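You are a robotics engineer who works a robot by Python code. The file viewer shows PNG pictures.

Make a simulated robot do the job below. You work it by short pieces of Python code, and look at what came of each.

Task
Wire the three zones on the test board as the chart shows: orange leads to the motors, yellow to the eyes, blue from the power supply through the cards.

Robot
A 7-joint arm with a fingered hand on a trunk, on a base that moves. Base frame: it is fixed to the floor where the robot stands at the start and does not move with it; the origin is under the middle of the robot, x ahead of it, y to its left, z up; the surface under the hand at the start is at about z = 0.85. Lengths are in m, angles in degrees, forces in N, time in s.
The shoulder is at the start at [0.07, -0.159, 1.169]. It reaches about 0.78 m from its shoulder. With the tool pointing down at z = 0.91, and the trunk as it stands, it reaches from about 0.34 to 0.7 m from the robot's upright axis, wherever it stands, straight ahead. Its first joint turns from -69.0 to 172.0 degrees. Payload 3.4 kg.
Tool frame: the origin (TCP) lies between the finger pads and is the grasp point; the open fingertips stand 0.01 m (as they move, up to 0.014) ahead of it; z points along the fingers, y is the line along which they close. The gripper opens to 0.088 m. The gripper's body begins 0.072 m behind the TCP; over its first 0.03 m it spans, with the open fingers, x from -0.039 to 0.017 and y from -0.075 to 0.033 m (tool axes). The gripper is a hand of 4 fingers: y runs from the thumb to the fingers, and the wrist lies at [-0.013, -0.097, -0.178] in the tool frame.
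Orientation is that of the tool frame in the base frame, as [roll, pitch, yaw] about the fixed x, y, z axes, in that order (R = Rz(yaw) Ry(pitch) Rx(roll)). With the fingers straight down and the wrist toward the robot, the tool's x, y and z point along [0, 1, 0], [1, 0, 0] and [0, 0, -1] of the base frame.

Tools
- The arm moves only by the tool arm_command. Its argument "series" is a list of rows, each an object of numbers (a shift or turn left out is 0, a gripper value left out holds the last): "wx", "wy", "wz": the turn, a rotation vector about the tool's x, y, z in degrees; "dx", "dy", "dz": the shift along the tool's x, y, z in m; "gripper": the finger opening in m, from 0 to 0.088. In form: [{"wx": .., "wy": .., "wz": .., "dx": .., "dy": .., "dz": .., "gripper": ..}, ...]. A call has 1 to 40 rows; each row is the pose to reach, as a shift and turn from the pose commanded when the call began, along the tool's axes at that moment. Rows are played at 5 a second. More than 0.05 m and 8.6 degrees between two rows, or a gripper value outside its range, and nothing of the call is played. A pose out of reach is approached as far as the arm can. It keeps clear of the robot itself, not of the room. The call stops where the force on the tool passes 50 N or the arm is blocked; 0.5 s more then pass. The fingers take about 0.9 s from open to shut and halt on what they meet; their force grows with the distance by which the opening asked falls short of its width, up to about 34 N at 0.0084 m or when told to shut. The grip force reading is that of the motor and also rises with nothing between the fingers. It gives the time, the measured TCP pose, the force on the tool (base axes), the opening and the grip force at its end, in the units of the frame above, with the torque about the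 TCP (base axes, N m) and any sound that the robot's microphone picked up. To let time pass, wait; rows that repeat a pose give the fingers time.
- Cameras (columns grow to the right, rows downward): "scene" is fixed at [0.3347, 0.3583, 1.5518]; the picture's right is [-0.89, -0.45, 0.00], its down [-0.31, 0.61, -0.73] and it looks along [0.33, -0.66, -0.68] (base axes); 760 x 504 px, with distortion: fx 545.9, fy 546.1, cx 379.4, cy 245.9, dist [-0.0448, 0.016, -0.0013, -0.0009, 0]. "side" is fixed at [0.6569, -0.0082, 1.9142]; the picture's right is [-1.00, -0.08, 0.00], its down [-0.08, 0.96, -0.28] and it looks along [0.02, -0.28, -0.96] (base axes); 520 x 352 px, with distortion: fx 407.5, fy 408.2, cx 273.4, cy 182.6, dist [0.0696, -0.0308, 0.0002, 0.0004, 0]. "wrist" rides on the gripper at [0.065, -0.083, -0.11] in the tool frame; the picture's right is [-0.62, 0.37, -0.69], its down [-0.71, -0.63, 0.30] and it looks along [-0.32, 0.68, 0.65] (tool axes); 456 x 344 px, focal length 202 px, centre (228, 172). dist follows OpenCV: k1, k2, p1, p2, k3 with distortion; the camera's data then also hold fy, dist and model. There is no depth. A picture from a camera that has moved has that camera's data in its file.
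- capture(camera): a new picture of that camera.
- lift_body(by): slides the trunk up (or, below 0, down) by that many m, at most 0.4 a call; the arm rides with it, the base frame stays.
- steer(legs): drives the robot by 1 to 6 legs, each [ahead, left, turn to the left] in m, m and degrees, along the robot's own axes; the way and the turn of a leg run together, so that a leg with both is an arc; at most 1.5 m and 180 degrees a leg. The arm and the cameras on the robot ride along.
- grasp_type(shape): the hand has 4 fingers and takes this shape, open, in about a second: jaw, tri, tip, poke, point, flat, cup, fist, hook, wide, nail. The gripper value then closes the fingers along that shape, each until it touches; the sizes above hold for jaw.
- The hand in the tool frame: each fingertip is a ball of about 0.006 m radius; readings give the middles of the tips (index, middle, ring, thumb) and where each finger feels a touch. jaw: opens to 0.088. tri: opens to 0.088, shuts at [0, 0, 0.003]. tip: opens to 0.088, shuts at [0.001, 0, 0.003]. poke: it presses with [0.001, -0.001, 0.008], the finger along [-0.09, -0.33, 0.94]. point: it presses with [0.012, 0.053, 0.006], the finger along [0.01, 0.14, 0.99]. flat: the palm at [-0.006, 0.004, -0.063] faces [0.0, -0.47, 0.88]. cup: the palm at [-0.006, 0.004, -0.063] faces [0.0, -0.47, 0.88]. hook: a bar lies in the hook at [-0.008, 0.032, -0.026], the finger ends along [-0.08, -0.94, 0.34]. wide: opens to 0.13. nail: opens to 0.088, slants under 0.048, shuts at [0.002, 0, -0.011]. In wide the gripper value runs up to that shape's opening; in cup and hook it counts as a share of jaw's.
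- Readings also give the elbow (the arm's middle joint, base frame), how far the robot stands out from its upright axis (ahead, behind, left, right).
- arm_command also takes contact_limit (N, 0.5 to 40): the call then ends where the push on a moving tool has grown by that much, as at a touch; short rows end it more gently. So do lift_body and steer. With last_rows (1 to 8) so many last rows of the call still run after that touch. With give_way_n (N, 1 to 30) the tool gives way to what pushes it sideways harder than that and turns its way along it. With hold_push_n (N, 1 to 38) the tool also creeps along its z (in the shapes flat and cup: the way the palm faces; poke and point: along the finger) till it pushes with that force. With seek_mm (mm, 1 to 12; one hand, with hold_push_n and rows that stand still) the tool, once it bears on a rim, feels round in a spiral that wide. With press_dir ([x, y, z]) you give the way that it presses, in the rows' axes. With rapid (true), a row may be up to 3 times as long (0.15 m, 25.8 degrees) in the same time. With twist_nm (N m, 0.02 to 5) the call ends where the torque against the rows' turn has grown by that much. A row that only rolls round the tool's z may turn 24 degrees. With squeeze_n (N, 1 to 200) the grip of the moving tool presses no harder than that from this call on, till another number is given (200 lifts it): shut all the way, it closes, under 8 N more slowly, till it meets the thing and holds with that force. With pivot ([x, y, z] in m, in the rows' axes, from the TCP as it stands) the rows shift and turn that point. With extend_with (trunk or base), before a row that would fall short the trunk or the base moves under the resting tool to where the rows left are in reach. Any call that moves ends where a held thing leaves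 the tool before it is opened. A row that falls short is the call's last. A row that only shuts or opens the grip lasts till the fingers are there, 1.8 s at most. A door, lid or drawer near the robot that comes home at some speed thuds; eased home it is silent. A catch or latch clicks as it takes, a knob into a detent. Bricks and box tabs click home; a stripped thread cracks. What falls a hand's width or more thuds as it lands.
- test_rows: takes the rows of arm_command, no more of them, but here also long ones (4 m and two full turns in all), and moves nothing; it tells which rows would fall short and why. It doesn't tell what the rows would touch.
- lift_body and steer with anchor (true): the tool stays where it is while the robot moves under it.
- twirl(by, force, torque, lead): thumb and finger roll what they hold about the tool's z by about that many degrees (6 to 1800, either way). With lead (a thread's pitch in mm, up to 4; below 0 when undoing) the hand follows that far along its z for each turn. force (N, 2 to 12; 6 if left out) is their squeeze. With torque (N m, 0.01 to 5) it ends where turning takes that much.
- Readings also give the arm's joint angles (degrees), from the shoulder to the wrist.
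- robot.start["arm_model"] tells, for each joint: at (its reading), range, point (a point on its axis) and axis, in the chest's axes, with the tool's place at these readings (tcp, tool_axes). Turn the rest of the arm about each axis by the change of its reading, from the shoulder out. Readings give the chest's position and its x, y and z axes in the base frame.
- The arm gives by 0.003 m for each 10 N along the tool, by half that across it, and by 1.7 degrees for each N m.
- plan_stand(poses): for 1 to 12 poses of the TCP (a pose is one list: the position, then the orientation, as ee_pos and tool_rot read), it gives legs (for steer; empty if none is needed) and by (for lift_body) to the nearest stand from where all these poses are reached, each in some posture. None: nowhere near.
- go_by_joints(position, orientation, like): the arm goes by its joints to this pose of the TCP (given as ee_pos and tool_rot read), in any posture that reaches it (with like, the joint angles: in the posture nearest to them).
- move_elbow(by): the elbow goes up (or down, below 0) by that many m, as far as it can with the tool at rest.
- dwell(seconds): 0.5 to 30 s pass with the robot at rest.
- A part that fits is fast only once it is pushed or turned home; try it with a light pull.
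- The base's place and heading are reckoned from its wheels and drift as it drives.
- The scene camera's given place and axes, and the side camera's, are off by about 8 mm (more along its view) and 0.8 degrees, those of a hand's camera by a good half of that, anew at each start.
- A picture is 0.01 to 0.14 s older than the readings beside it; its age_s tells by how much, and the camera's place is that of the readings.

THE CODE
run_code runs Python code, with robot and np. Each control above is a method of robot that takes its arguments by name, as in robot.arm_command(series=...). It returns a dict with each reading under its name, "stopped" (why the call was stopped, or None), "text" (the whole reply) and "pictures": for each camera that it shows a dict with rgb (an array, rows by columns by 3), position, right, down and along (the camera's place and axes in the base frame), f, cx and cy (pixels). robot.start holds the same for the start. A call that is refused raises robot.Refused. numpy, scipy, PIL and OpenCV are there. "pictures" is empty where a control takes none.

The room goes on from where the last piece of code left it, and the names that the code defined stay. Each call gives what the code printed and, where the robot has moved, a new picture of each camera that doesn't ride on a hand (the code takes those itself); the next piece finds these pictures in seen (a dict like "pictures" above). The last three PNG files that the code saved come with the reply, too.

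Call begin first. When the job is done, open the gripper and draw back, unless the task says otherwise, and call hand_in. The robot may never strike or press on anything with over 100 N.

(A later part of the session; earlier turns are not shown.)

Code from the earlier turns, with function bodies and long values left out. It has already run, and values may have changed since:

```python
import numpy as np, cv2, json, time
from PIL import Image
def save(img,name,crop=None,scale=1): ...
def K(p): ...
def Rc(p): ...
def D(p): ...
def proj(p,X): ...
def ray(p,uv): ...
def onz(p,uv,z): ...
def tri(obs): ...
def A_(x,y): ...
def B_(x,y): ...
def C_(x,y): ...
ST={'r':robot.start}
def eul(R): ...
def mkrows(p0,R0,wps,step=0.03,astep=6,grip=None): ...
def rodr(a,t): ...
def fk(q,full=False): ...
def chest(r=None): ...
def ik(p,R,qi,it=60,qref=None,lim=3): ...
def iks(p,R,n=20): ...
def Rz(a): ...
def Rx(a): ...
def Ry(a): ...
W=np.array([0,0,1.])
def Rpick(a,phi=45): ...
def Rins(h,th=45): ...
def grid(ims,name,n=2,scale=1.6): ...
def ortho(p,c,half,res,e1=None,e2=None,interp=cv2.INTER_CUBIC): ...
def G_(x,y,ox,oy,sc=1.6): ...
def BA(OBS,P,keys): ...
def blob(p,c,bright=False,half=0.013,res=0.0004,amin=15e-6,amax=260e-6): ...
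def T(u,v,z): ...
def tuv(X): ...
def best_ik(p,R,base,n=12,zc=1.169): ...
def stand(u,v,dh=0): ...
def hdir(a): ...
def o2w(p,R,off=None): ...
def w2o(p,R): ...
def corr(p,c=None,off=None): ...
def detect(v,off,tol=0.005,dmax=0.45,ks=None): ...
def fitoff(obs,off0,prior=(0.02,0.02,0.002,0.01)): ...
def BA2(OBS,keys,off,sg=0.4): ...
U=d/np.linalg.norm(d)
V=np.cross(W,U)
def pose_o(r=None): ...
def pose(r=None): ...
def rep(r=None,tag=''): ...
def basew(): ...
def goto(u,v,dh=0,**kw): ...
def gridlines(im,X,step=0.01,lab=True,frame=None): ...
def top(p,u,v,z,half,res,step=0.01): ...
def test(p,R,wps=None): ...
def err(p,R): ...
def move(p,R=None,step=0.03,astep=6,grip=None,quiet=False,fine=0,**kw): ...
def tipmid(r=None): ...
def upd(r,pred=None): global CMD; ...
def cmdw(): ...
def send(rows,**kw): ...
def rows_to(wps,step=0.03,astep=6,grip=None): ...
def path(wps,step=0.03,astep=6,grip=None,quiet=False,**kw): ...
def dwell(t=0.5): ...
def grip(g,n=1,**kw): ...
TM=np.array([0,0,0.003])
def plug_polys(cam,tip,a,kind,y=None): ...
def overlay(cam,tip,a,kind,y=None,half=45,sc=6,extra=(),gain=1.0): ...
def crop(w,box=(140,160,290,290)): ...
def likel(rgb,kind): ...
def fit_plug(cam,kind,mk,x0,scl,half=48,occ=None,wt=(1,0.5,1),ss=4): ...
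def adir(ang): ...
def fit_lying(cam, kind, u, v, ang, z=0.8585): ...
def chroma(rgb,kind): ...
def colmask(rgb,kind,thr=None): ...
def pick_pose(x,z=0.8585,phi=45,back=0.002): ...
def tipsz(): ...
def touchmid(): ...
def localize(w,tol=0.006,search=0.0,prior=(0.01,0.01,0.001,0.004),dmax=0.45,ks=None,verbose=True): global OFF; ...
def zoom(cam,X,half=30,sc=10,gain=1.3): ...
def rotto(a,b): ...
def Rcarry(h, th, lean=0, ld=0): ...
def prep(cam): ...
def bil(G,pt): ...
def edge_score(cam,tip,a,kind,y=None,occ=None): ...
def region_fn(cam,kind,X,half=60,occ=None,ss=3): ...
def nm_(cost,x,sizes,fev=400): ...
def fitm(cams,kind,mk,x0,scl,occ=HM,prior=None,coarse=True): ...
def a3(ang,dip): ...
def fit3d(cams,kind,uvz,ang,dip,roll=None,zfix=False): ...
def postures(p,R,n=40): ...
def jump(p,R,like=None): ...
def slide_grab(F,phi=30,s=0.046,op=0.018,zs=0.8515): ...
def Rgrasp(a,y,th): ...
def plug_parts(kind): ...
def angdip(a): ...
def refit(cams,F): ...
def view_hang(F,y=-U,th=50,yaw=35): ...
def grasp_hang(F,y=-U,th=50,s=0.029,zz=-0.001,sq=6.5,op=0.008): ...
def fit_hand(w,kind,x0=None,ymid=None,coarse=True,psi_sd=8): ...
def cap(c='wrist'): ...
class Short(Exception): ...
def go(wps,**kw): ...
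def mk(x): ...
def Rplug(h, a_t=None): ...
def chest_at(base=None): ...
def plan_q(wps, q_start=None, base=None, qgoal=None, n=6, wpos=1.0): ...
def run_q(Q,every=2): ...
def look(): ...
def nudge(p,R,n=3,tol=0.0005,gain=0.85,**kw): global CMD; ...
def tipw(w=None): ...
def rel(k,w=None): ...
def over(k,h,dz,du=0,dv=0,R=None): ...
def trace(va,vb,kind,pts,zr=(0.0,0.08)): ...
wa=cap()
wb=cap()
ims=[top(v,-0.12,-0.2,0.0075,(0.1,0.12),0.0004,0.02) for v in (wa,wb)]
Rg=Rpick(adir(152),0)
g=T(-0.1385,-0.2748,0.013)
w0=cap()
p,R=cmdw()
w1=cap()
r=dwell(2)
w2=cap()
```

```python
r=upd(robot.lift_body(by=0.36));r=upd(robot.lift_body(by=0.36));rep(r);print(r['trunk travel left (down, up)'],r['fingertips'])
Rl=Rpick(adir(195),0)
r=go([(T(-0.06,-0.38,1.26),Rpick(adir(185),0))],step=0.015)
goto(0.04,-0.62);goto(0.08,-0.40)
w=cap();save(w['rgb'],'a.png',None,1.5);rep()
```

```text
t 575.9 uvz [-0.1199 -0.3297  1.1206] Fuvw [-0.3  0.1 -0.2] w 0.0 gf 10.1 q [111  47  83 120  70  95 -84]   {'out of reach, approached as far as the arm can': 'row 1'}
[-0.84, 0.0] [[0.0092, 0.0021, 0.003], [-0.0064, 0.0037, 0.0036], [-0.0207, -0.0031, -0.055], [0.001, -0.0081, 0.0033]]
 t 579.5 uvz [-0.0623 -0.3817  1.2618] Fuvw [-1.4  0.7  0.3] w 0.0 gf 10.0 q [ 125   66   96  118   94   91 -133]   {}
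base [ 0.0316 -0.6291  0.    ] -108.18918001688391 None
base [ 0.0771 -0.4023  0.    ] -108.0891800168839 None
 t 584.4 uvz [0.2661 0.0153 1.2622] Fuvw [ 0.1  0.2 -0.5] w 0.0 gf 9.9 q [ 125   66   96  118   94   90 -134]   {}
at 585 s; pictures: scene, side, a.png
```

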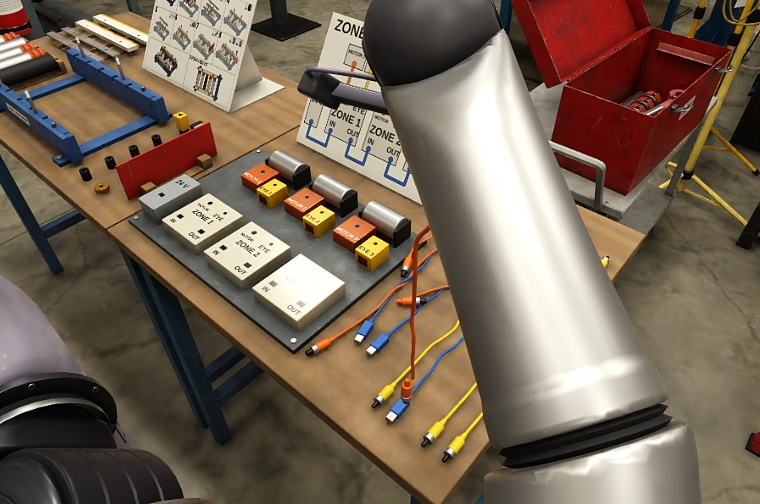

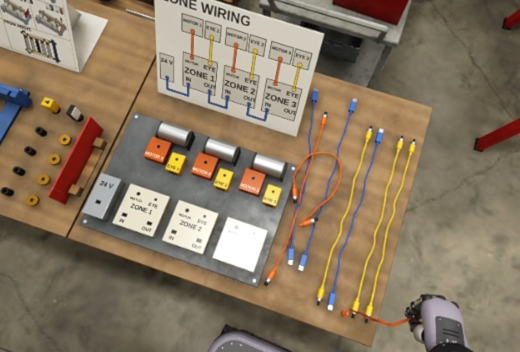

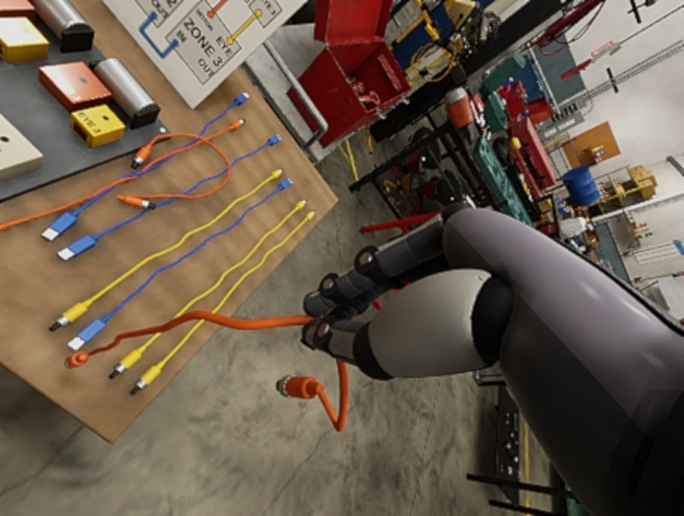

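```python
X,e=tri([(w,(77/1.5,360/1.5)),(cap('scene'),(407,388))]);print(tuv(X),e)
Rl=Rpick(adir(200),0)
wps=[(T(0.268,0.045,1.235),Rl),(T(0.26,0.12,1.19),Rl),(T(0.25,0.2,1.11),Rl),(T(0.24,0.27,1.02),Rl)]
r=go(wps,step=0.012)
w=cap();save(w['rgb'],'a.png',None,1.5)
```

```text
[ 0.2201 -0.0139  0.969 ] [array([11.3, -0.7]), array([-10.4,   0.9])]
Traceback (most recent call last):
  File "code80", line 5, in <module>
    r=go(wps,step=0.012)
  File "code52", line 18, in go
    if not t.startswith('every'): raise Short(t)
                                  ^^^^^^^^^^^^^^
Short: would fall short: row 10 (row 10: joint 7 at its end (1 is at the shoulder); short by 0.007 m and 0.0 degrees; another posture of the arm reaches the last pose; with extend_with the robot looks for a place from which the rows are in reach)
at 588 s; pictures: scene, side
```

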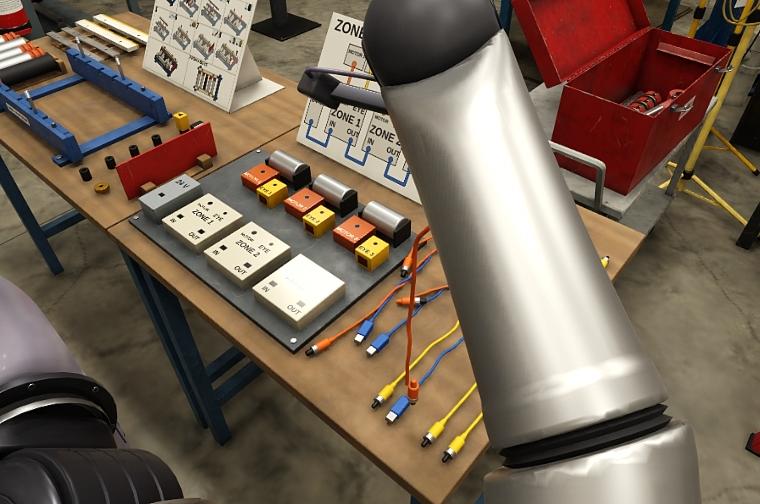

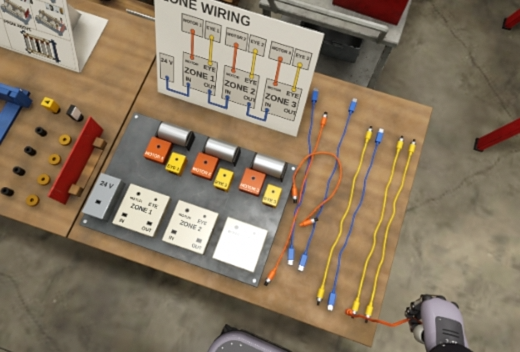

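```python
Rl=Rpick(adir(182),0)
wps=[(T(0.272,0.06,1.175),Rl),(T(0.265,0.13,1.14),Rl),(T(0.255,0.21,1.08),Rl),(T(0.245,0.28,1.0),Rl)]
r=go(wps,step=0.012)
w=cap();save(w['rgb'],'a.png',None,1.5)
```

```text
t 599.1 uvz [0.2438 0.2778 0.9991] Fuvw [0.1 0.1 1. ] w 0.0 gf 10.0 q [  91   29   80   60   75   49 -146]   {}
at 599 s; pictures: scene, side, a.png
```

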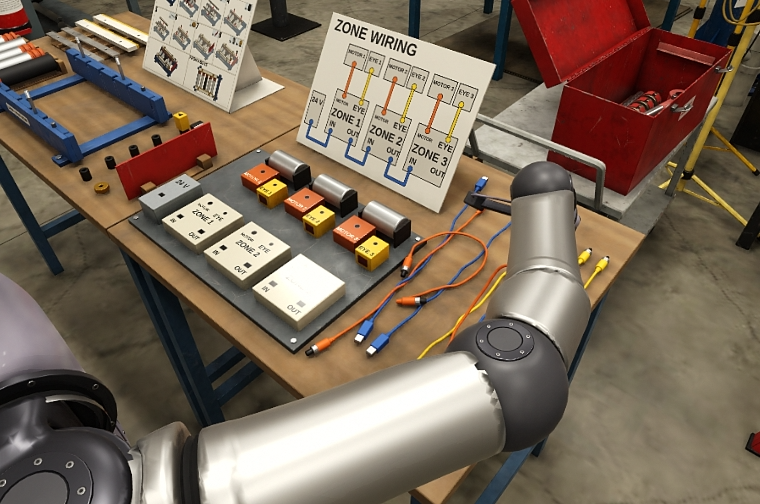

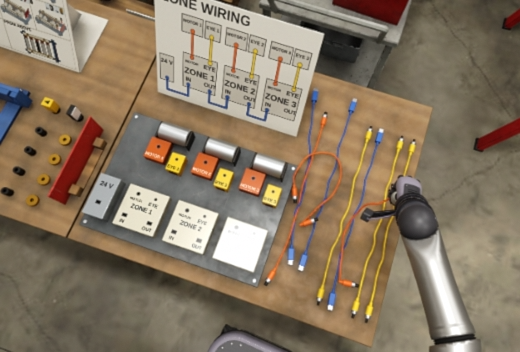

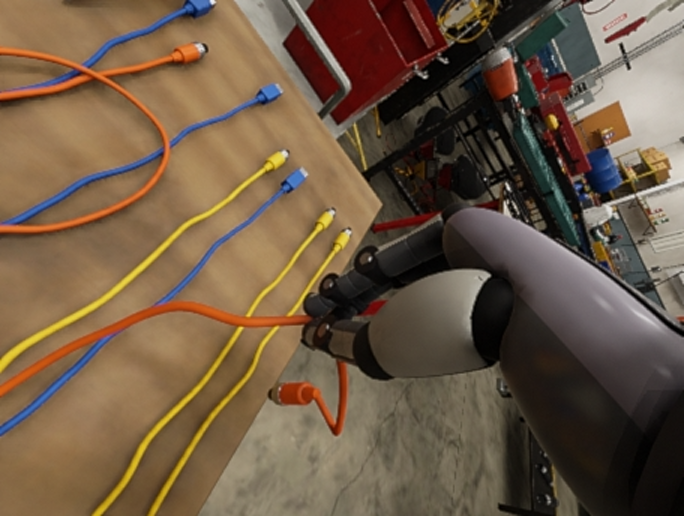

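```python
r=go([(T(0.185,0.31,0.975),Rl),(T(0.17,0.33,0.92),Rl),(T(0.165,0.335,0.885),Rl)],step=0.01,contact_limit=4)
grip(0.02,2);r=dwell(1);rep(r)
r=go([(T(0.16,0.3,0.97),Rl),(T(0.12,0.15,1.0),Rl)],step=0.02)
w=cap();w=localize(w,search=0.024);save(w['rgb'],'a.png',None,1.5)
r=jump(T(0.2,0.1,1.02),Rpick(-V,10))
w=cap();w=localize(w,search=0.012);Image.fromarray(top(w,0.2,0.15,0.857,(0.13,0.2),0.0005,0.02)).save('b.png')
```

```text
Traceback (most recent call last):
  File "code82", line 2, in <module>
    r=go([(T(0.185,0.31,0.975),Rl),(T(0.17,0.33,0.92),Rl),(T(0.165,0.335,0.885),Rl)],step=0.01,contact_limit=4)
  File "code52", line 18, in go
    if not t.startswith('every'): raise Short(t)
                                  ^^^^^^^^^^^^^^
Short: would fall short: row 4, 5 (row 4: the arm is stretched; short by 0.025 m and 0.0 degrees; no clear posture reaches the last pose from here; it does with the base 0.1 m ahead and 0.0 to the left; with extend_with the robot looks for a place from which the rows are in reach)
at 600 s; pictures: scene, side
```

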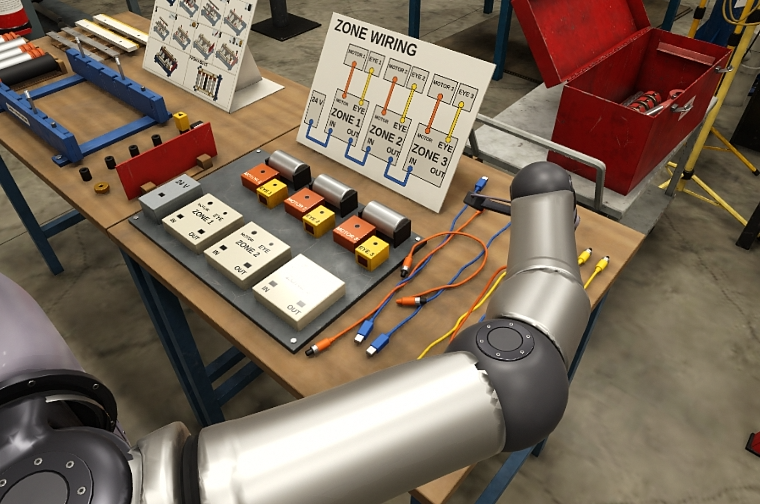

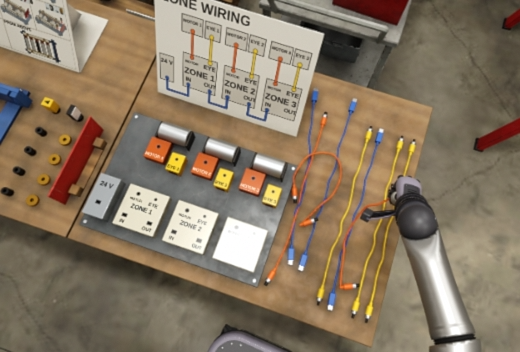

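```python
r=upd(robot.lift_body(by=-0.07,anchor=True))
r=go([(T(0.19,0.30,0.975),Rl),(T(0.175,0.31,0.92),Rl),(T(0.17,0.315,0.885),Rl)],step=0.01,contact_limit=4)
grip(0.02,2);r=dwell(1);rep(r)
r=go([(T(0.16,0.29,0.97),Rl),(T(0.12,0.15,1.0),Rl)],step=0.02)
w=cap();w=localize(w,search=0.024);save(w['rgb'],'a.png',None,1.5)
r=jump(T(0.2,0.1,1.02),Rpick(-V,10))
w=cap();w=localize(w,search=0.012);Image.fromarray(top(w,0.2,0.15,0.857,(0.13,0.2),0.0005,0.02)).save('b.png')
```

```text
t 609.0 uvz [0.1682 0.3156 0.8856] Fuvw [-0.   0.1 -0.1] w 0.0 gf 10.0 q [  83    6   82   30   78   46 -154]   {}
 t 611.5 uvz [0.1679 0.3142 0.8853] Fuvw [0.7 0.2 0.4] w 0.0208 gf 0.1 q [  84    7   82   31   78   46 -153]   {'mean force': [-0.19, 0.17, 0.17]}
 t 614.7 uvz [0.1207 0.1459 1.0001] Fuvw [-0.1  1.   0.1] w 0.0208 gf 0.1 q [ 105   33   78  102   66   68 -110]   {}
loc ['M3', 'E3'] rms 0.15 d uvz [6.7 1.9 0.4] dyaw 0.03
jump t 618.1 uvz [0.2002 0.099  1.0201] Fuvw [-0.5  0.7 -0.8] w 0.0208 gf 0.0 q [118  36  53  76 -24 -72 -71]   {}
loc ['Z3M', 'Z3E', 'Z3I', 'Z3O'] rms 0.08 d uvz [-0.7  0.2 -0. ] dyaw -0.04
at 618 s; pictures: scene, side, a.png, b.png
```

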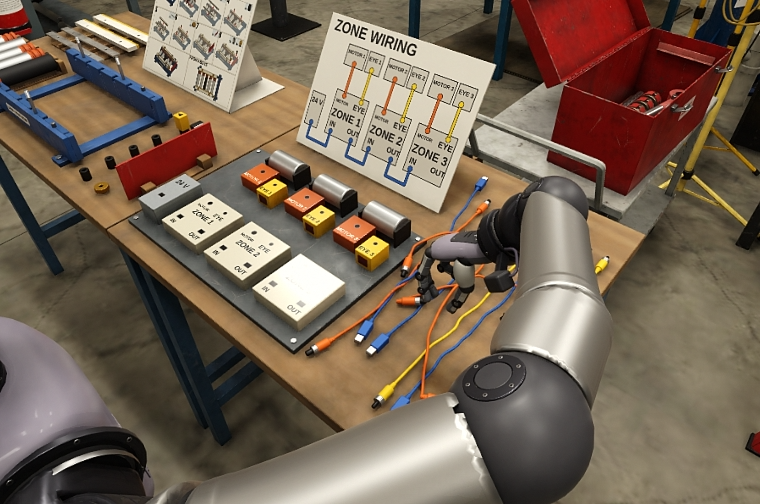

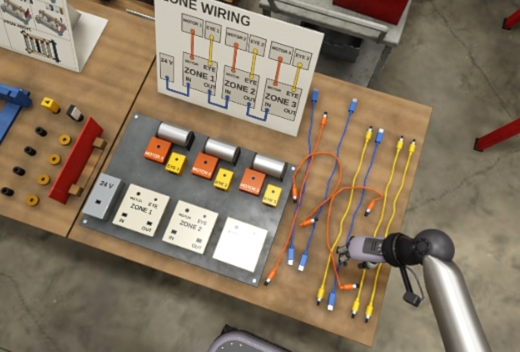

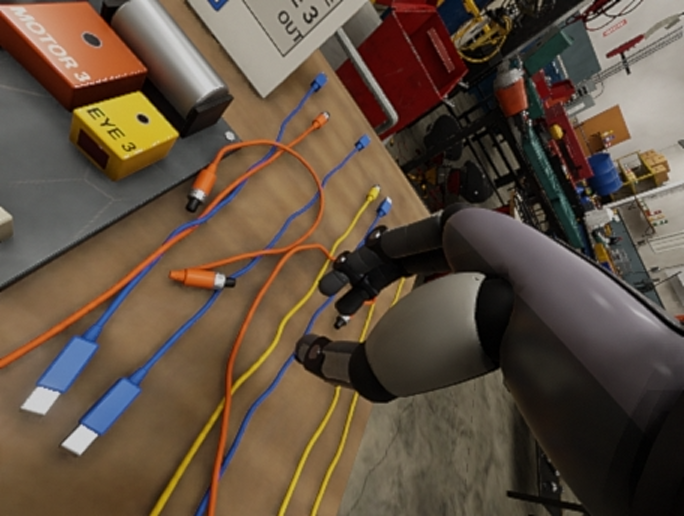

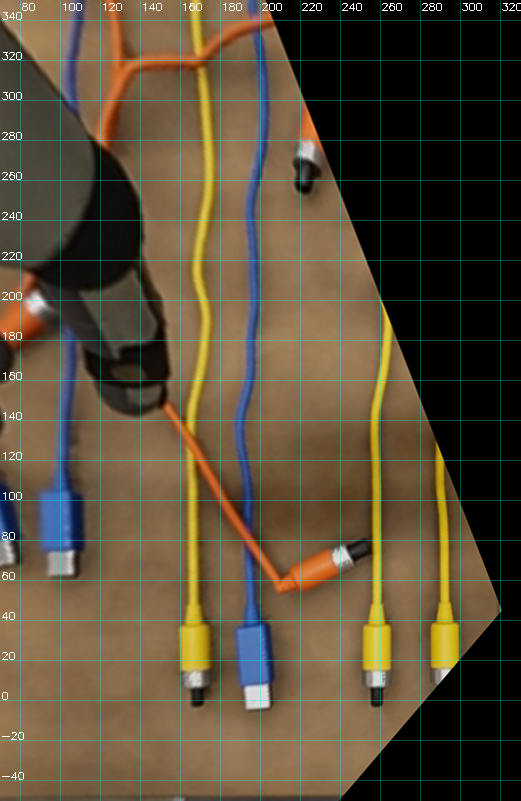

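```python
r=go([(T(0.1,0.08,1.05),Rpick(-V,0))])
r=upd(robot.grasp_type(shape='tip'));grip(0.025)
goto(-0.30,-0.37)
w=cap();w=localize(w,search=0.018)
Rp=Rpick(adir(24),50);g=T(0.232,0.068,0.86)
os_=postures(g,Rp,60)
for o in os_[:6]: print(round(o[0]),np.round(o[1]),o[2])
CW=[(g+0.05*W,Rp),(T(0.17,0.10,1.0),Rpick(adir(0),5)),(T(0.03,0.11,1.10),Rins(adir(140),30)),(T(-0.17,0.11,1.08),Rins(adir(105),50)),(T(-0.355,0.108,0.97),Rins(adir(90),58))]
PL=plan_q(CW,q_start=os_[0][1],n=3);print(np.round(PL[0][1]))
```

```text
t 619.4 uvz [0.0998 0.0826 1.0495] Fuvw [0.2 0.1 0.2] w 0.0208 gf 0.0 q [126  30  54  90 -26 -53 -60]   {}
base [-0.3037 -0.3657  0.    ] -107.39470664215631 None
loc ['PS', 'Z1M', 'Z1E', 'Z1I', 'Z1O', 'Z2M', 'Z2I', 'E1'] rms 0.30 d uvz [-3.3 -0.4 -0.9] dyaw -0.21
66 [106.  41.  18.  74.  78.  78.  26.] [ 0.2858 -0.3338  0.0339]
65 [108.  30.   2.  74.  93.  67.  27.] [ 0.3098 -0.295   0.0496]
64 [107.  18. -13.  74. 110.  56.  24.] [ 0.331  -0.2484  0.0507]
64 [106.  15. -16.  74. 114.  54.  23.] [ 0.3345 -0.2388  0.049 ]
64 [106.  14. -18.  74. 116.  53.  23.] [ 0.3361 -0.2339  0.048 ]
64 [106.  13. -19.  74. 118.  52.  22.] [ 0.3372 -0.2306  0.047 ]
cost 108.4 end [ 122.   23.   43.  128.   -3.   40. -123.] max err [0.0079 8.101 ] end err [0.     0.0446]
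cost 674.3 end [  65.   41.  101.  128. -157.  -50.  -14.] max err [0.0448 8.3038] end err [0.0004 0.7023]
[[ 110.   40.   15.   76.   80.   78.   26.]
 [ 114.   39.   12.   78.   82.   78.   25.]
 [ 117.   38.    9.   80.   84.   78.   23.]
 [ 120.   38.   13.   70.  102.   84.    6.]
 [ 117.   35.   16.   51.  120.   95.  -11.]
 [ 111.   32.   15.   31.  135.  108.  -23.]
 [ 119.   37.   23.   38.  142.  112.  -11.]
 [ 128.   43.   27.   48.  -24. -109. -166.]
 [ 131.   47.   30.   52.  -12. -107. -158.]
 [ 144.   55.   27.   78.  -10.  -83. -146.]
 [ 154.   60.   22.  101.  -11.  -57. -137.]
 [ 158.   59.   21.  118.  -11.  -28. -129.]
 [ 147.   51.   28.  127.  -10.   -4. -127.]
 [ 134.   39.   37.  131.   -8.   20. -125.]
 [ 122.   23.   43.  128.   -3.   40. -123.]]
at 625 s; pictures: scene, side
```

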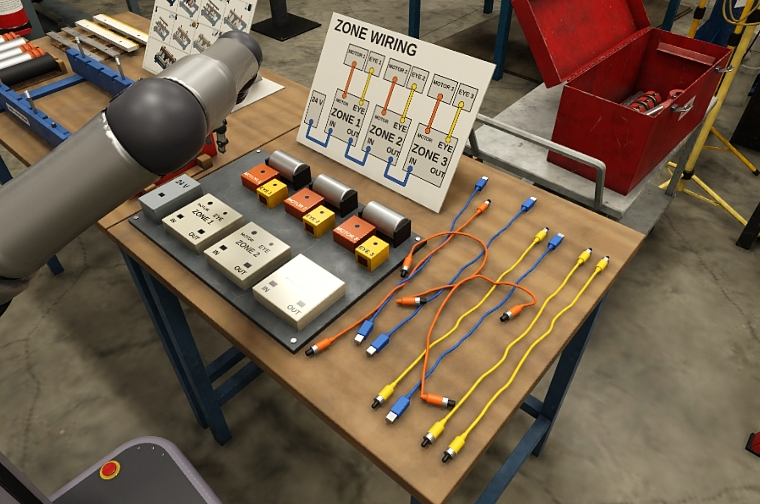

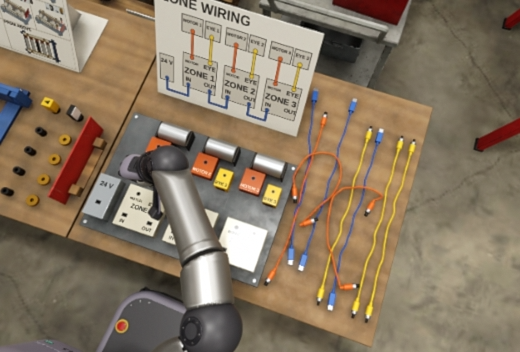

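```python
qs=np.array([108,30,2,74,-87,-67,-153.])
CW=[(g+0.05*W,Rp),(T(0.18,0.09,0.97),Rpick(adir(-25),35)),(T(0.06,0.11,1.08),Rpick(adir(-65),0)),(T(-0.16,0.11,1.08),Rins(adir(100),40)),(T(-0.355,0.108,0.97),Rins(adir(90),58))]
PL=plan_q(CW,q_start=qs,n=3,qgoal=[122,23,43,128,-3,40,-123]);print(np.round(PL[0][1]))
r=go([(T(-0.05,0.05,1.05),Rpick(-V,20))])
cp,cR=chest_at();qq,ok=ik(cR.T@(g+0.12*W-cp),cR.T@Rp,qs,qref=qs);print(qq,ok)
r=jump(g+0.12*W,Rp,like=qq)
a=adir(24)
r=go([(g-0.035*a+0.05*W,Rp)]);w=cap()
F,im=fit3d([w],'O',(0.232,0.068,0.859),24,0,zfix=True);Image.fromarray(np.hstack([cv2.resize(im,(516,516)),cv2.resize(w['rgb'],(684,516))])).save('a.png')
```

```text
cost 32.7 end [ 125.   20.   41.  128.   -6.   41. -117.] max err [0.0085 7.1291] end err [0.     0.0473]
[[ 111.   33.    4.   76.  -91.  -71. -154.]
 [ 114.   36.    7.   78.  -94.  -74. -155.]
 [ 117.   39.   10.   80.  -97.  -78. -156.]
 [ 112.   38.   20.   65.  -85.  -91. -160.]
 [ 105.   34.   27.   46.  -73. -103. -163.]
 [ 103.   29.   19.   30.  -54. -109. -163.]
 [ 110.   27.    8.   29.  -28. -112. -159.]
 [ 119.   29.    5.   34.  -11. -112. -148.]
 [ 128.   34.   10.   42.   -3. -108. -134.]
 [ 145.   40.   12.   72.   -4.  -84. -127.]
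 [ 156.   47.   14.   96.   -6.  -59. -122.]
 [ 160.   50.   18.  115.   -7.  -32. -120.]
 [ 151.   46.   25.  125.   -8.   -7. -119.]
 [ 138.   36.   34.  130.   -8.   18. -118.]
 [ 125.   20.   41.  128.   -6.   41. -117.]]
 t 627.0 uvz [-0.0513  0.0492  1.0449] Fuvw [0.6 0.3 0.2] w 0.0255 gf 0.0 q [129  54  42  80 -26 -91 -74]   {}
[ 130.2677   29.9199   -3.6077   85.0351  -85.5992  -73.6728 -161.3927] True
jump t 629.1 uvz [0.2313 0.0673 0.9811] Fuvw [-0.4 -0.3 -0.3] w 0.0255 gf 0.1 q [ 131   30   -3   85  -86  -74 -161]   {}
 t 630.3 uvz [0.1999 0.0547 0.9079] Fuvw [0.5 0.1 0.6] w 0.0255 gf 0.1 q [ 121   27   -2   89  -86  -70 -149]   {}
fit3d O centre [0.2312 0.0677 0.859 ] ang 24.3 dip 1.9 y [ 0.4118 -0.9113 -0.0002] score 320
at 630 s; pictures: scene, side, a.png
```

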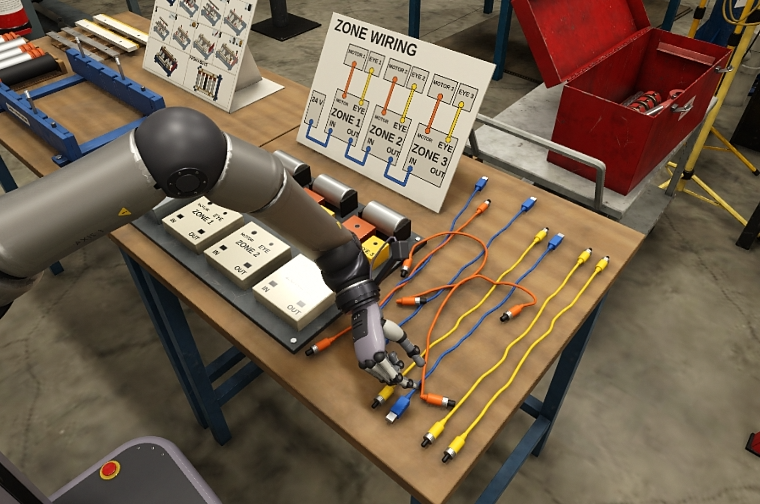

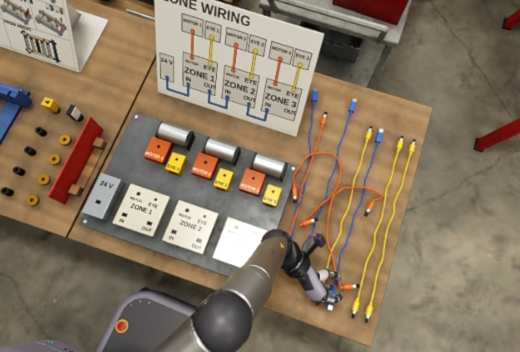

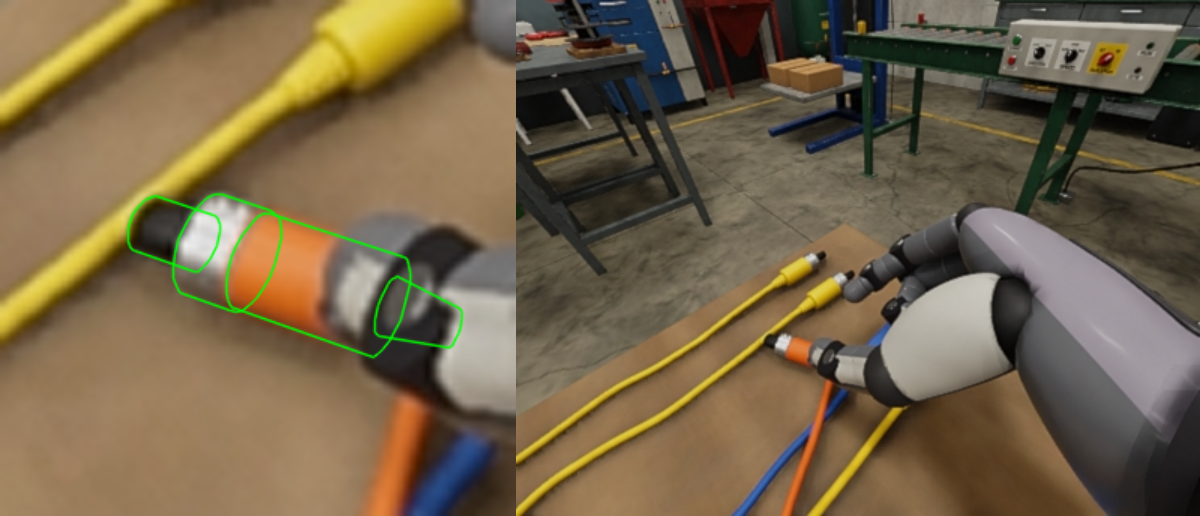

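```python
a=F['a']*[1,1,0];a/=np.linalg.norm(a);Rp=Rpick(a,42);g=F['tip']-F['a']*0.027;g[2]=0.8585;g=g-Rp@TM
def test(p,R,wps=None):
    rows=rows_to(wps or [(p,R)],0.05,8)
    if len(rows)>40: rows=rows_to(wps,0.1,16)
    return robot.test_rows(series=rows[:40])['text'].split('\n')[0]
CW=[(g+0.05*W,Rp),(T(0.15,0.07,0.96),Rpick(adir(0),40)),(T(0.02,0.07,1.04),Rpick(adir(-45),15)),(T(-0.14,0.08,1.06),Rins(adir(110),25)),(T(-0.27,0.10,1.02),Rins(adir(95),50)),(T(-0.355,0.108,0.965),Rins(adir(90),58))]
print(test(None,None,[(g,Rp)]+CW))
PL=plan_q(CW,q_start=ST['r']['joint angles'],n=2,qgoal=[122,23,43,128,-3,40,-123]);print(np.round(PL[0][1]))
```

```text
every row is in reach
cost 10.4 end [ 124.   20.   41.  127.   -6.   41. -118.] max err [0.0016 2.3246] end err [0.     0.0307]
[[ 121.   32.    2.   85.  -87.  -72. -157.]
 [ 121.   37.    5.   81.  -90.  -74. -162.]
 [ 119.   36.   14.   75.  -80.  -88. -161.]
 [ 118.   30.   15.   68.  -67.  -97. -159.]
 [ 122.   26.   12.   59.  -39. -106. -154.]
 [ 130.   28.   11.   60.  -16. -107. -138.]
 [ 144.   36.   15.   82.   -8.  -84. -127.]
 [ 156.   46.   17.  106.   -6.  -54. -121.]
 [ 154.   46.   21.  121.   -7.  -24. -119.]
 [ 143.   41.   31.  131.   -8.    9. -119.]
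 [ 133.   31.   37.  131.   -7.   26. -118.]
 [ 124.   20.   41.  127.   -6.   41. -118.]]
at 630 s; pictures: scene, side
```

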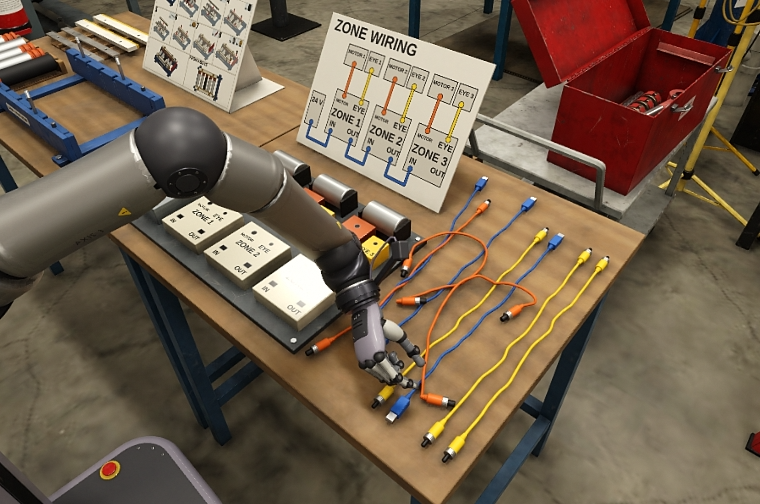

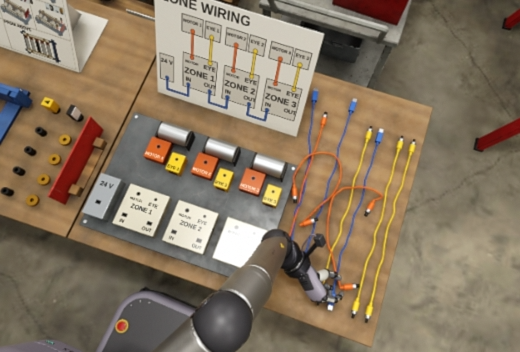

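```python
def tipsz():
    p,R=cap()['tool'];return [np.round(tuv(p+R@np.array(t)),4) for t in np.array(ST['r']['fingertips'])[[0,3]]]
def held():
    t=ST['r'].get('touch');return bool(t and t[3] and (t[0] or t[1])) and ST['r']['gripper_width']>0.004
r=move(g+0.022*W,Rp,grip=0.024,quiet=True);nudge(g+0.022*W,Rp,n=1)
r=move(g-0.006*W,Rp,step=0.004,contact_limit=3.5);tz=tipsz();print(tz)
ims=[cap()]
if max(tz[0][2],tz[1][2])<0.8588:
    r=grip(0.0,1,squeeze_n=6.5);rep(r);ims.append(cap())
    r=path(CW[:1],step=0.012);ims.append(cap())
    if held():
        r=path(CW[1:3],step=0.018,astep=6);ims.append(cap())
    if held():
        r=path(CW[3:],step=0.018,astep=6);ims.append(cap())
grid([(255*(crop(v)/255.)**0.7).astype(np.uint8) for v in ims],'a.png',5,2.4)
```

```text
e 9.6mm 0.2deg t 634.2 uvz [0.2266 0.0662 0.8643] Fuvw [0.6 0.2 1.8] w 0.0255 gf 0.1 q [ 112   31    1   75  -82  -66 -163] STOP: stopped in row 8: the force on the tool changed by as much as was asked; the commanded pose now lies on the row's line, as far along as the tool got {'touch': [None, None, [-0.0286, 0.0205, -0.0249], None], 'stopped in row 8': "the force on the tool changed by as much as was asked; the commanded pose now lies on the row's line, as far along as the tool got"}
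[array([0.2356, 0.0508, 0.8606]), array([0.2193, 0.0834, 0.8615])]
at 634 s; pictures: scene, side, a.png
```

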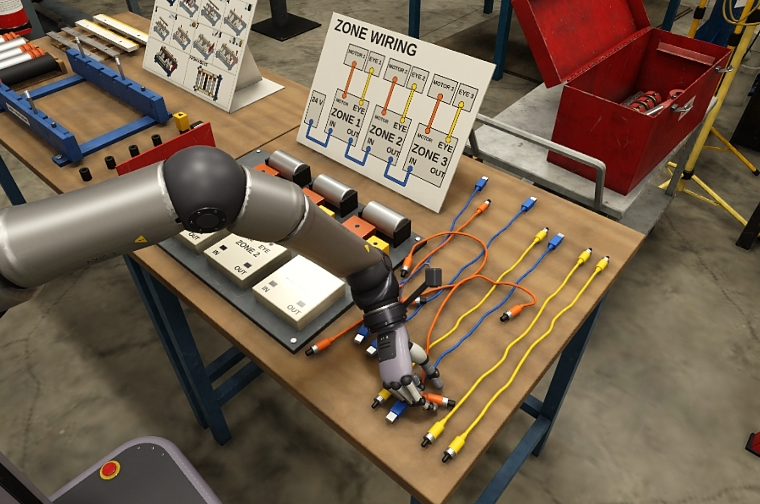

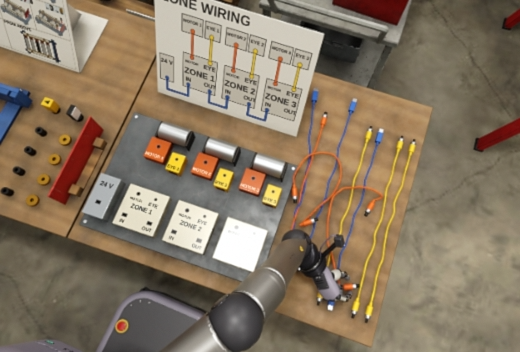

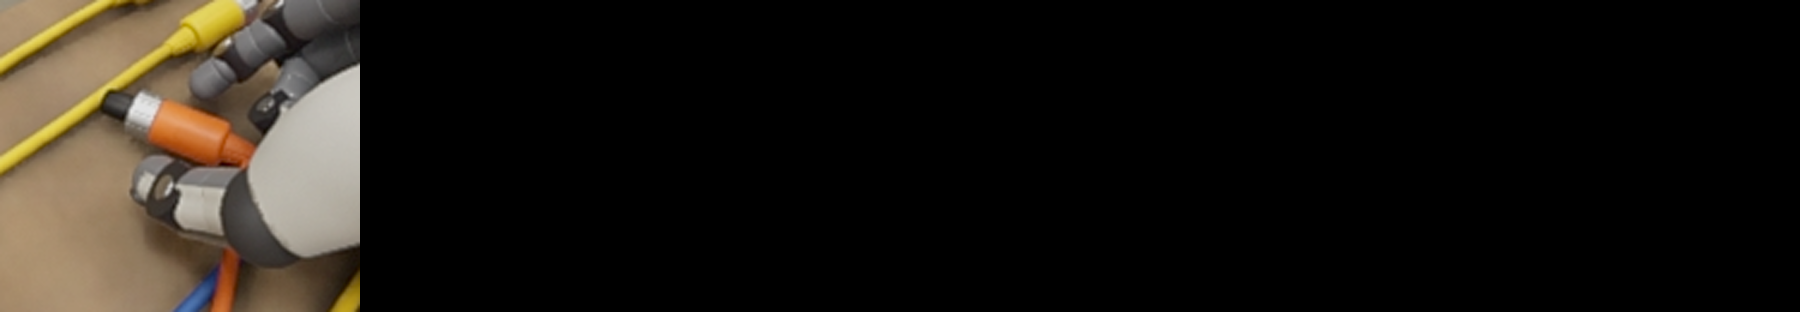

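```python
def pinch_pose(F,phi,s=0.027,zs=0.8515):
    a=F['a']*[1,1,0];a/=np.linalg.norm(a);R=Rpick(a,phi);g=F['tip']-F['a']*s;g[2]=zs+0.007;return g-R@TM,R
def pinch_down(F,phi,s=0.027,zs=0.8515,op=0.024):
    g,R=pinch_pose(F,phi,s,zs)
    move(g+0.02*W,R,grip=op,quiet=True);nudge(g+0.02*W,R,n=1)
    r=move(g-0.006*W,R,step=0.004,contact_limit=3.5,quiet=True);tz=tipsz();print('down',tz,r.get('touch'),r['contact_force'])
    return max(tz[0][2],tz[1][2])<zs+0.0075
def view_lying(F,phi,back=0.045,up=0.04,side=0.0,z=None):
    g,R=pinch_pose(F,phi,zs=F['c'][2]-0.007);a=F['a']*[1,1,0];a/=np.linalg.norm(a)
    go([(g-back*a+up*W+side*R[:,1],R)],quiet=True);w=cap();t=tuv(F['c'])
    if z: t[2]=z
    return fit3d([w],F['kind'],t,angdip(F['a'])[0],0,zfix=True)
p,R=cmdw();path([(p+0.015*W,R)],quiet=True)
if pinch_down(F,30):
    r=grip(0.0,1,squeeze_n=5);rep(r)
    p,R=cmdw();r=path([(p+0.003*W,R),(p+0.003*W+0.05*V-0.003*U,R),(p+0.05*V-0.003*U,R)],step=0.008)
    grip(0.024,1);p,R=cmdw();path([(p+0.03*W,R)],quiet=True)
    for k_ in ('c','tip'): F[k_]=F[k_]+0.05*V-0.003*U
    F,im=view_lying(F,45,z=0.859);Image.fromarray(im).save('a.png')
```

```text
down [array([0.2356, 0.0513, 0.878 ]), array([0.2195, 0.0841, 0.8789])] None [-0.1, -0.4, 0.4]
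at 637 s; pictures: scene, side
```

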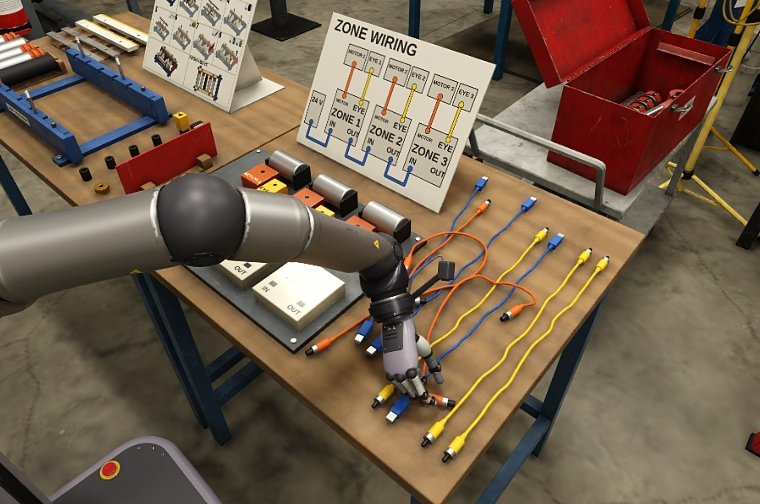

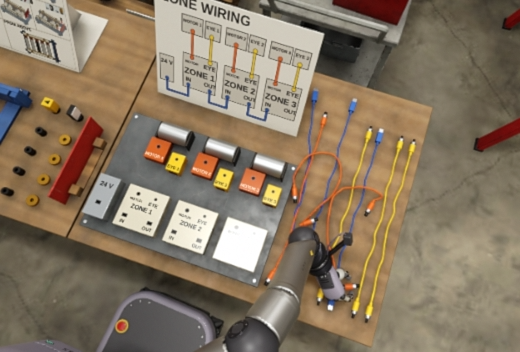

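```python
print(ST['r']['text'])
```

```text
time_s: 637.1
ee_pos: [0.4867, -0.1161, 0.8806]
tool_rot: [179.7, -35.5, -166.3]
contact_force: [-0.1, -0.4, 0.4]
torque: [-0.03, 0.02, -0.02]
gripper_width: 0.0255
gripper_force: 0.1
shape: tip
fingertips: [[-0.0004, 0.0177, 0.003], [-0.0061, -0.0034, -0.039], [-0.0215, -0.0045, -0.0472], [-0.0007, -0.0188, 0.0015]]
joint angles: [114.0, 41.9, 14.3, 73.7, -89.0, -76.7, -172.3]
elbow: [0.6966, 0.0251, 1.2094]
out of reach, approached as far as the arm can: row 1 (row 1: joint 7 at its end (1 is at the shoulder); short by 0.003 m and 1.0 degrees)
joints allow a turn about the tool's z of: [220.0, 0.0]
trunk travel left (down, up): [-0.768, 0.072]
robot x, y, heading: [1.0949, 0.2065, -103.9]
stands out: [0.561, 0.249, 0.266, 0.53]
chest position: [1.0912, 0.2115, 1.1465]
chest axes: [[-0.2426, -0.9701, -0.0007], [0.9701, -0.2426, 0.0018], [-0.0019, -0.0002, 1.0]]
at 637 s; pictures: none, as the robot has not moved
```

```python
import inspect
print(robot.start['arm_model'])
s=cap('scene'); w=cap('wrist'); sd=cap('side')
save(s['rgb'],'s.png',scale=2); save(w['rgb'],'w.png',scale=2); save(sd['rgb'],'sd.png',scale=2)
```

```text
{'at': [159.18, 14.13, -73.48, 92.7, -122.78, 67.07, 84.65], 'range': [[-66.0, 170.0], [-23.0, 147.0], [-147.0, 147.0], [2.0, 144.0], [-164.0, 164.0], [-115.0, 115.0], [-172.0, 172.0]], 'point': [[0.0699, -0.0902, 0.0004], [0.0699, -0.1568, 0.0005], [0.0988, -0.1772, 0.0766], [0.1715, -0.2513, 0.2451], [0.1972, -0.3453, 0.2368], [0.2302, -0.5277, 0.1652], [0.2633, -0.5278, 0.1212]], 'axis': [[0.0, -1.0, 0.0017], [0.9347, -0.0006, -0.3554], [0.3447, -0.2425, 0.9068], [0.9208, 0.2753, -0.2763], [0.1662, -0.9178, -0.3606], [0.7952, -0.0915, 0.5994], [0.6018, -0.0017, -0.7987]], 'slides': [False, False, False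, False, False, False, False], 'tcp': [0.327, -0.5155, -0.0127], 'tool_axes': [[-0.0003, 1.0, -0.0023], [1.0, 0.0003, -0.0001], [-0.0001, -0.0023, -1.0]]}
at 637 s; pictures: s.png, w.png, sd.png
```

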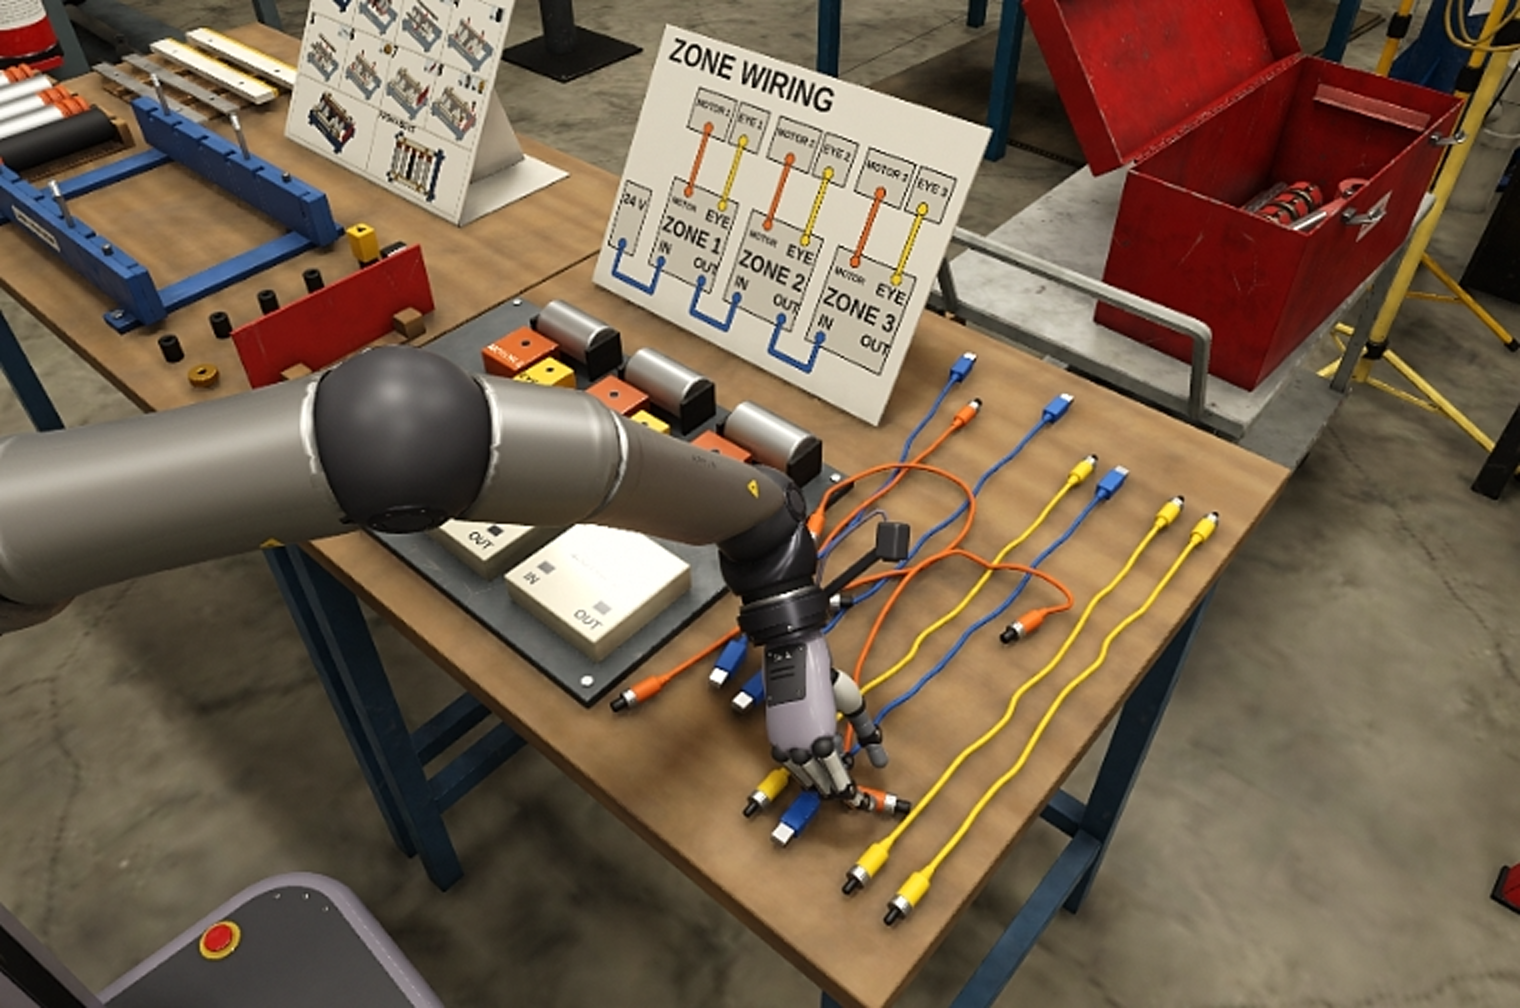

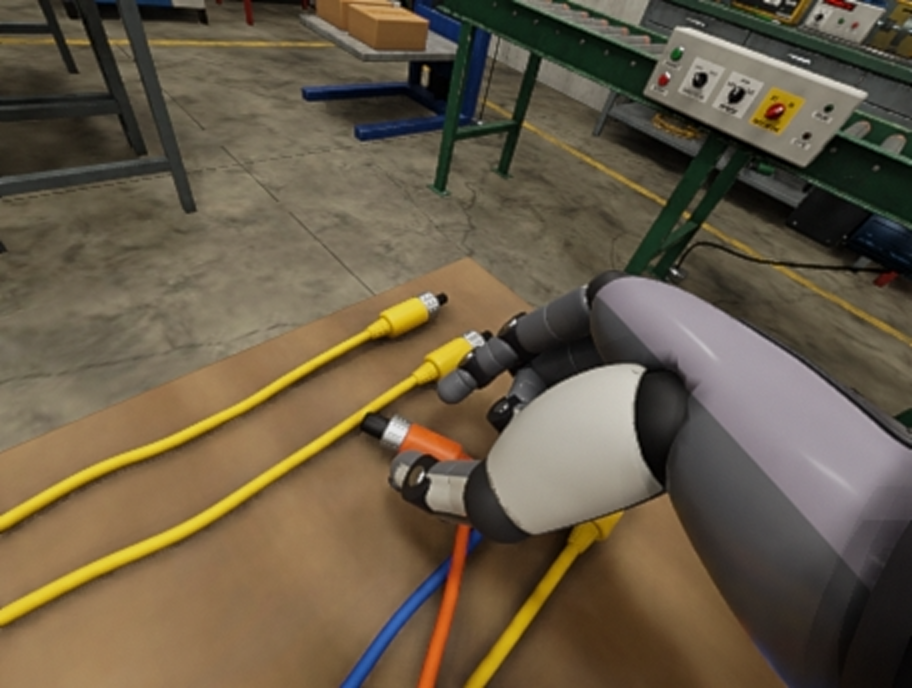

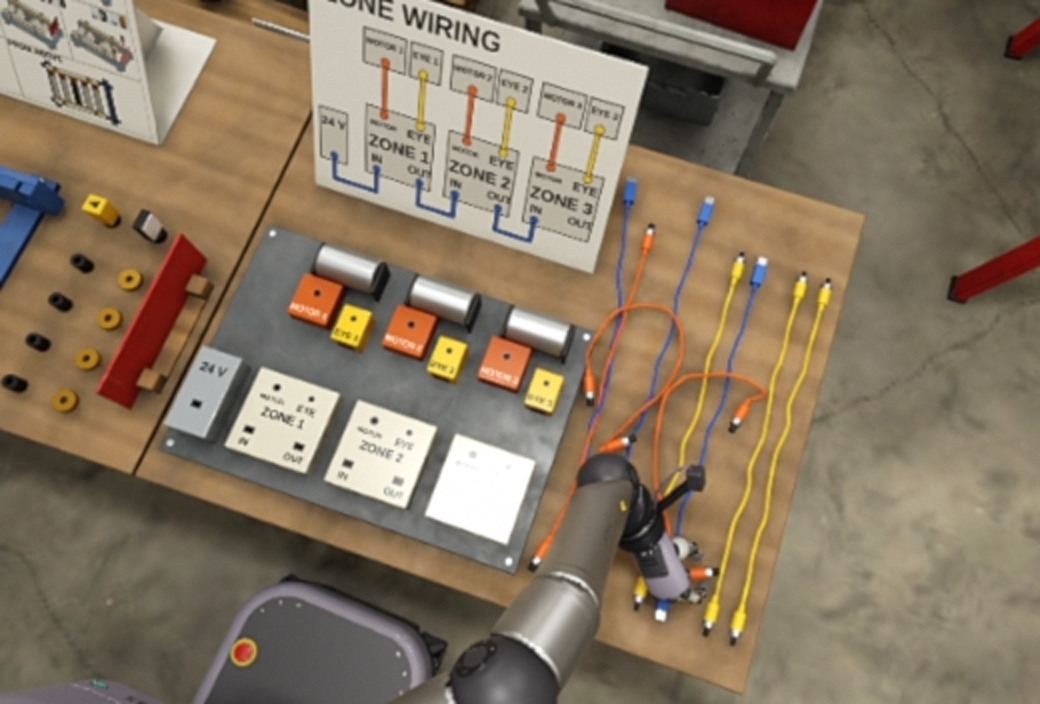

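```python
import time
w=cap()
t0=time.time();F2,im=fit3d([w,cap('scene')],'O',tuv(F['c']),angdip(F['a'])[0],0,zfix=True);print(time.time()-t0)
save(im,'a.png',scale=2)
for phi in (30,33,36):
  for dy in (0,-8,-15):
    g,R=pinch_pose(F,phi,s=0.034);R2=Rz(dy)@R;g2=g+R@TM-R2@TM
    print(phi,dy,test(None,None,[(g2+0.02*W,R2),(g2-0.005*W,R2)])[:150])
```

```text
fit3d O centre [0.2322 0.0667 0.8584] ang 25.2 dip 1.2 y [ 0.4259 -0.9048 -0.0003] score 589
31.45550847053528
30 0 would fall short: row 1, 2 (row 1: joint 7 at its end (1 is at the shoulder); short by 0.007 m and 6.0 degrees; another posture of the arm reaches the
30 -8 would fall short: row 1, 2, 3 (row 1: joint 7 at its end (1 is at the shoulder); short by 0.003 m and 5.0 degrees; another posture of the arm reaches 
30 -15 would fall short: row 1, 2, 3, 4 (row 1: joint 7 at its end (1 is at the shoulder); short by 0.002 m and 5.0 degrees; another posture of the arm reach
33 0 would fall short: row 1, 2 (row 1: joint 7 at its end (1 is at the shoulder); short by 0.006 m and 2.0 degrees; another posture of the arm reaches the
33 -8 would fall short: row 2, 3 (row 2: joint 7 at its end (1 is at the shoulder); short by 0.004 m and 6.0 degrees; another posture of the arm reaches the
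33 -15 would fall short: row 1, 2, 3 (row 1: joint 7 at its end (1 is at the shoulder); short by 0.002 m and 4.0 degrees; another posture of the arm reaches 
36 0 every row is in reach
36 -8 every row is in reach
36 -15 every row is in reach
at 637 s; pictures: scene, side, a.png
```

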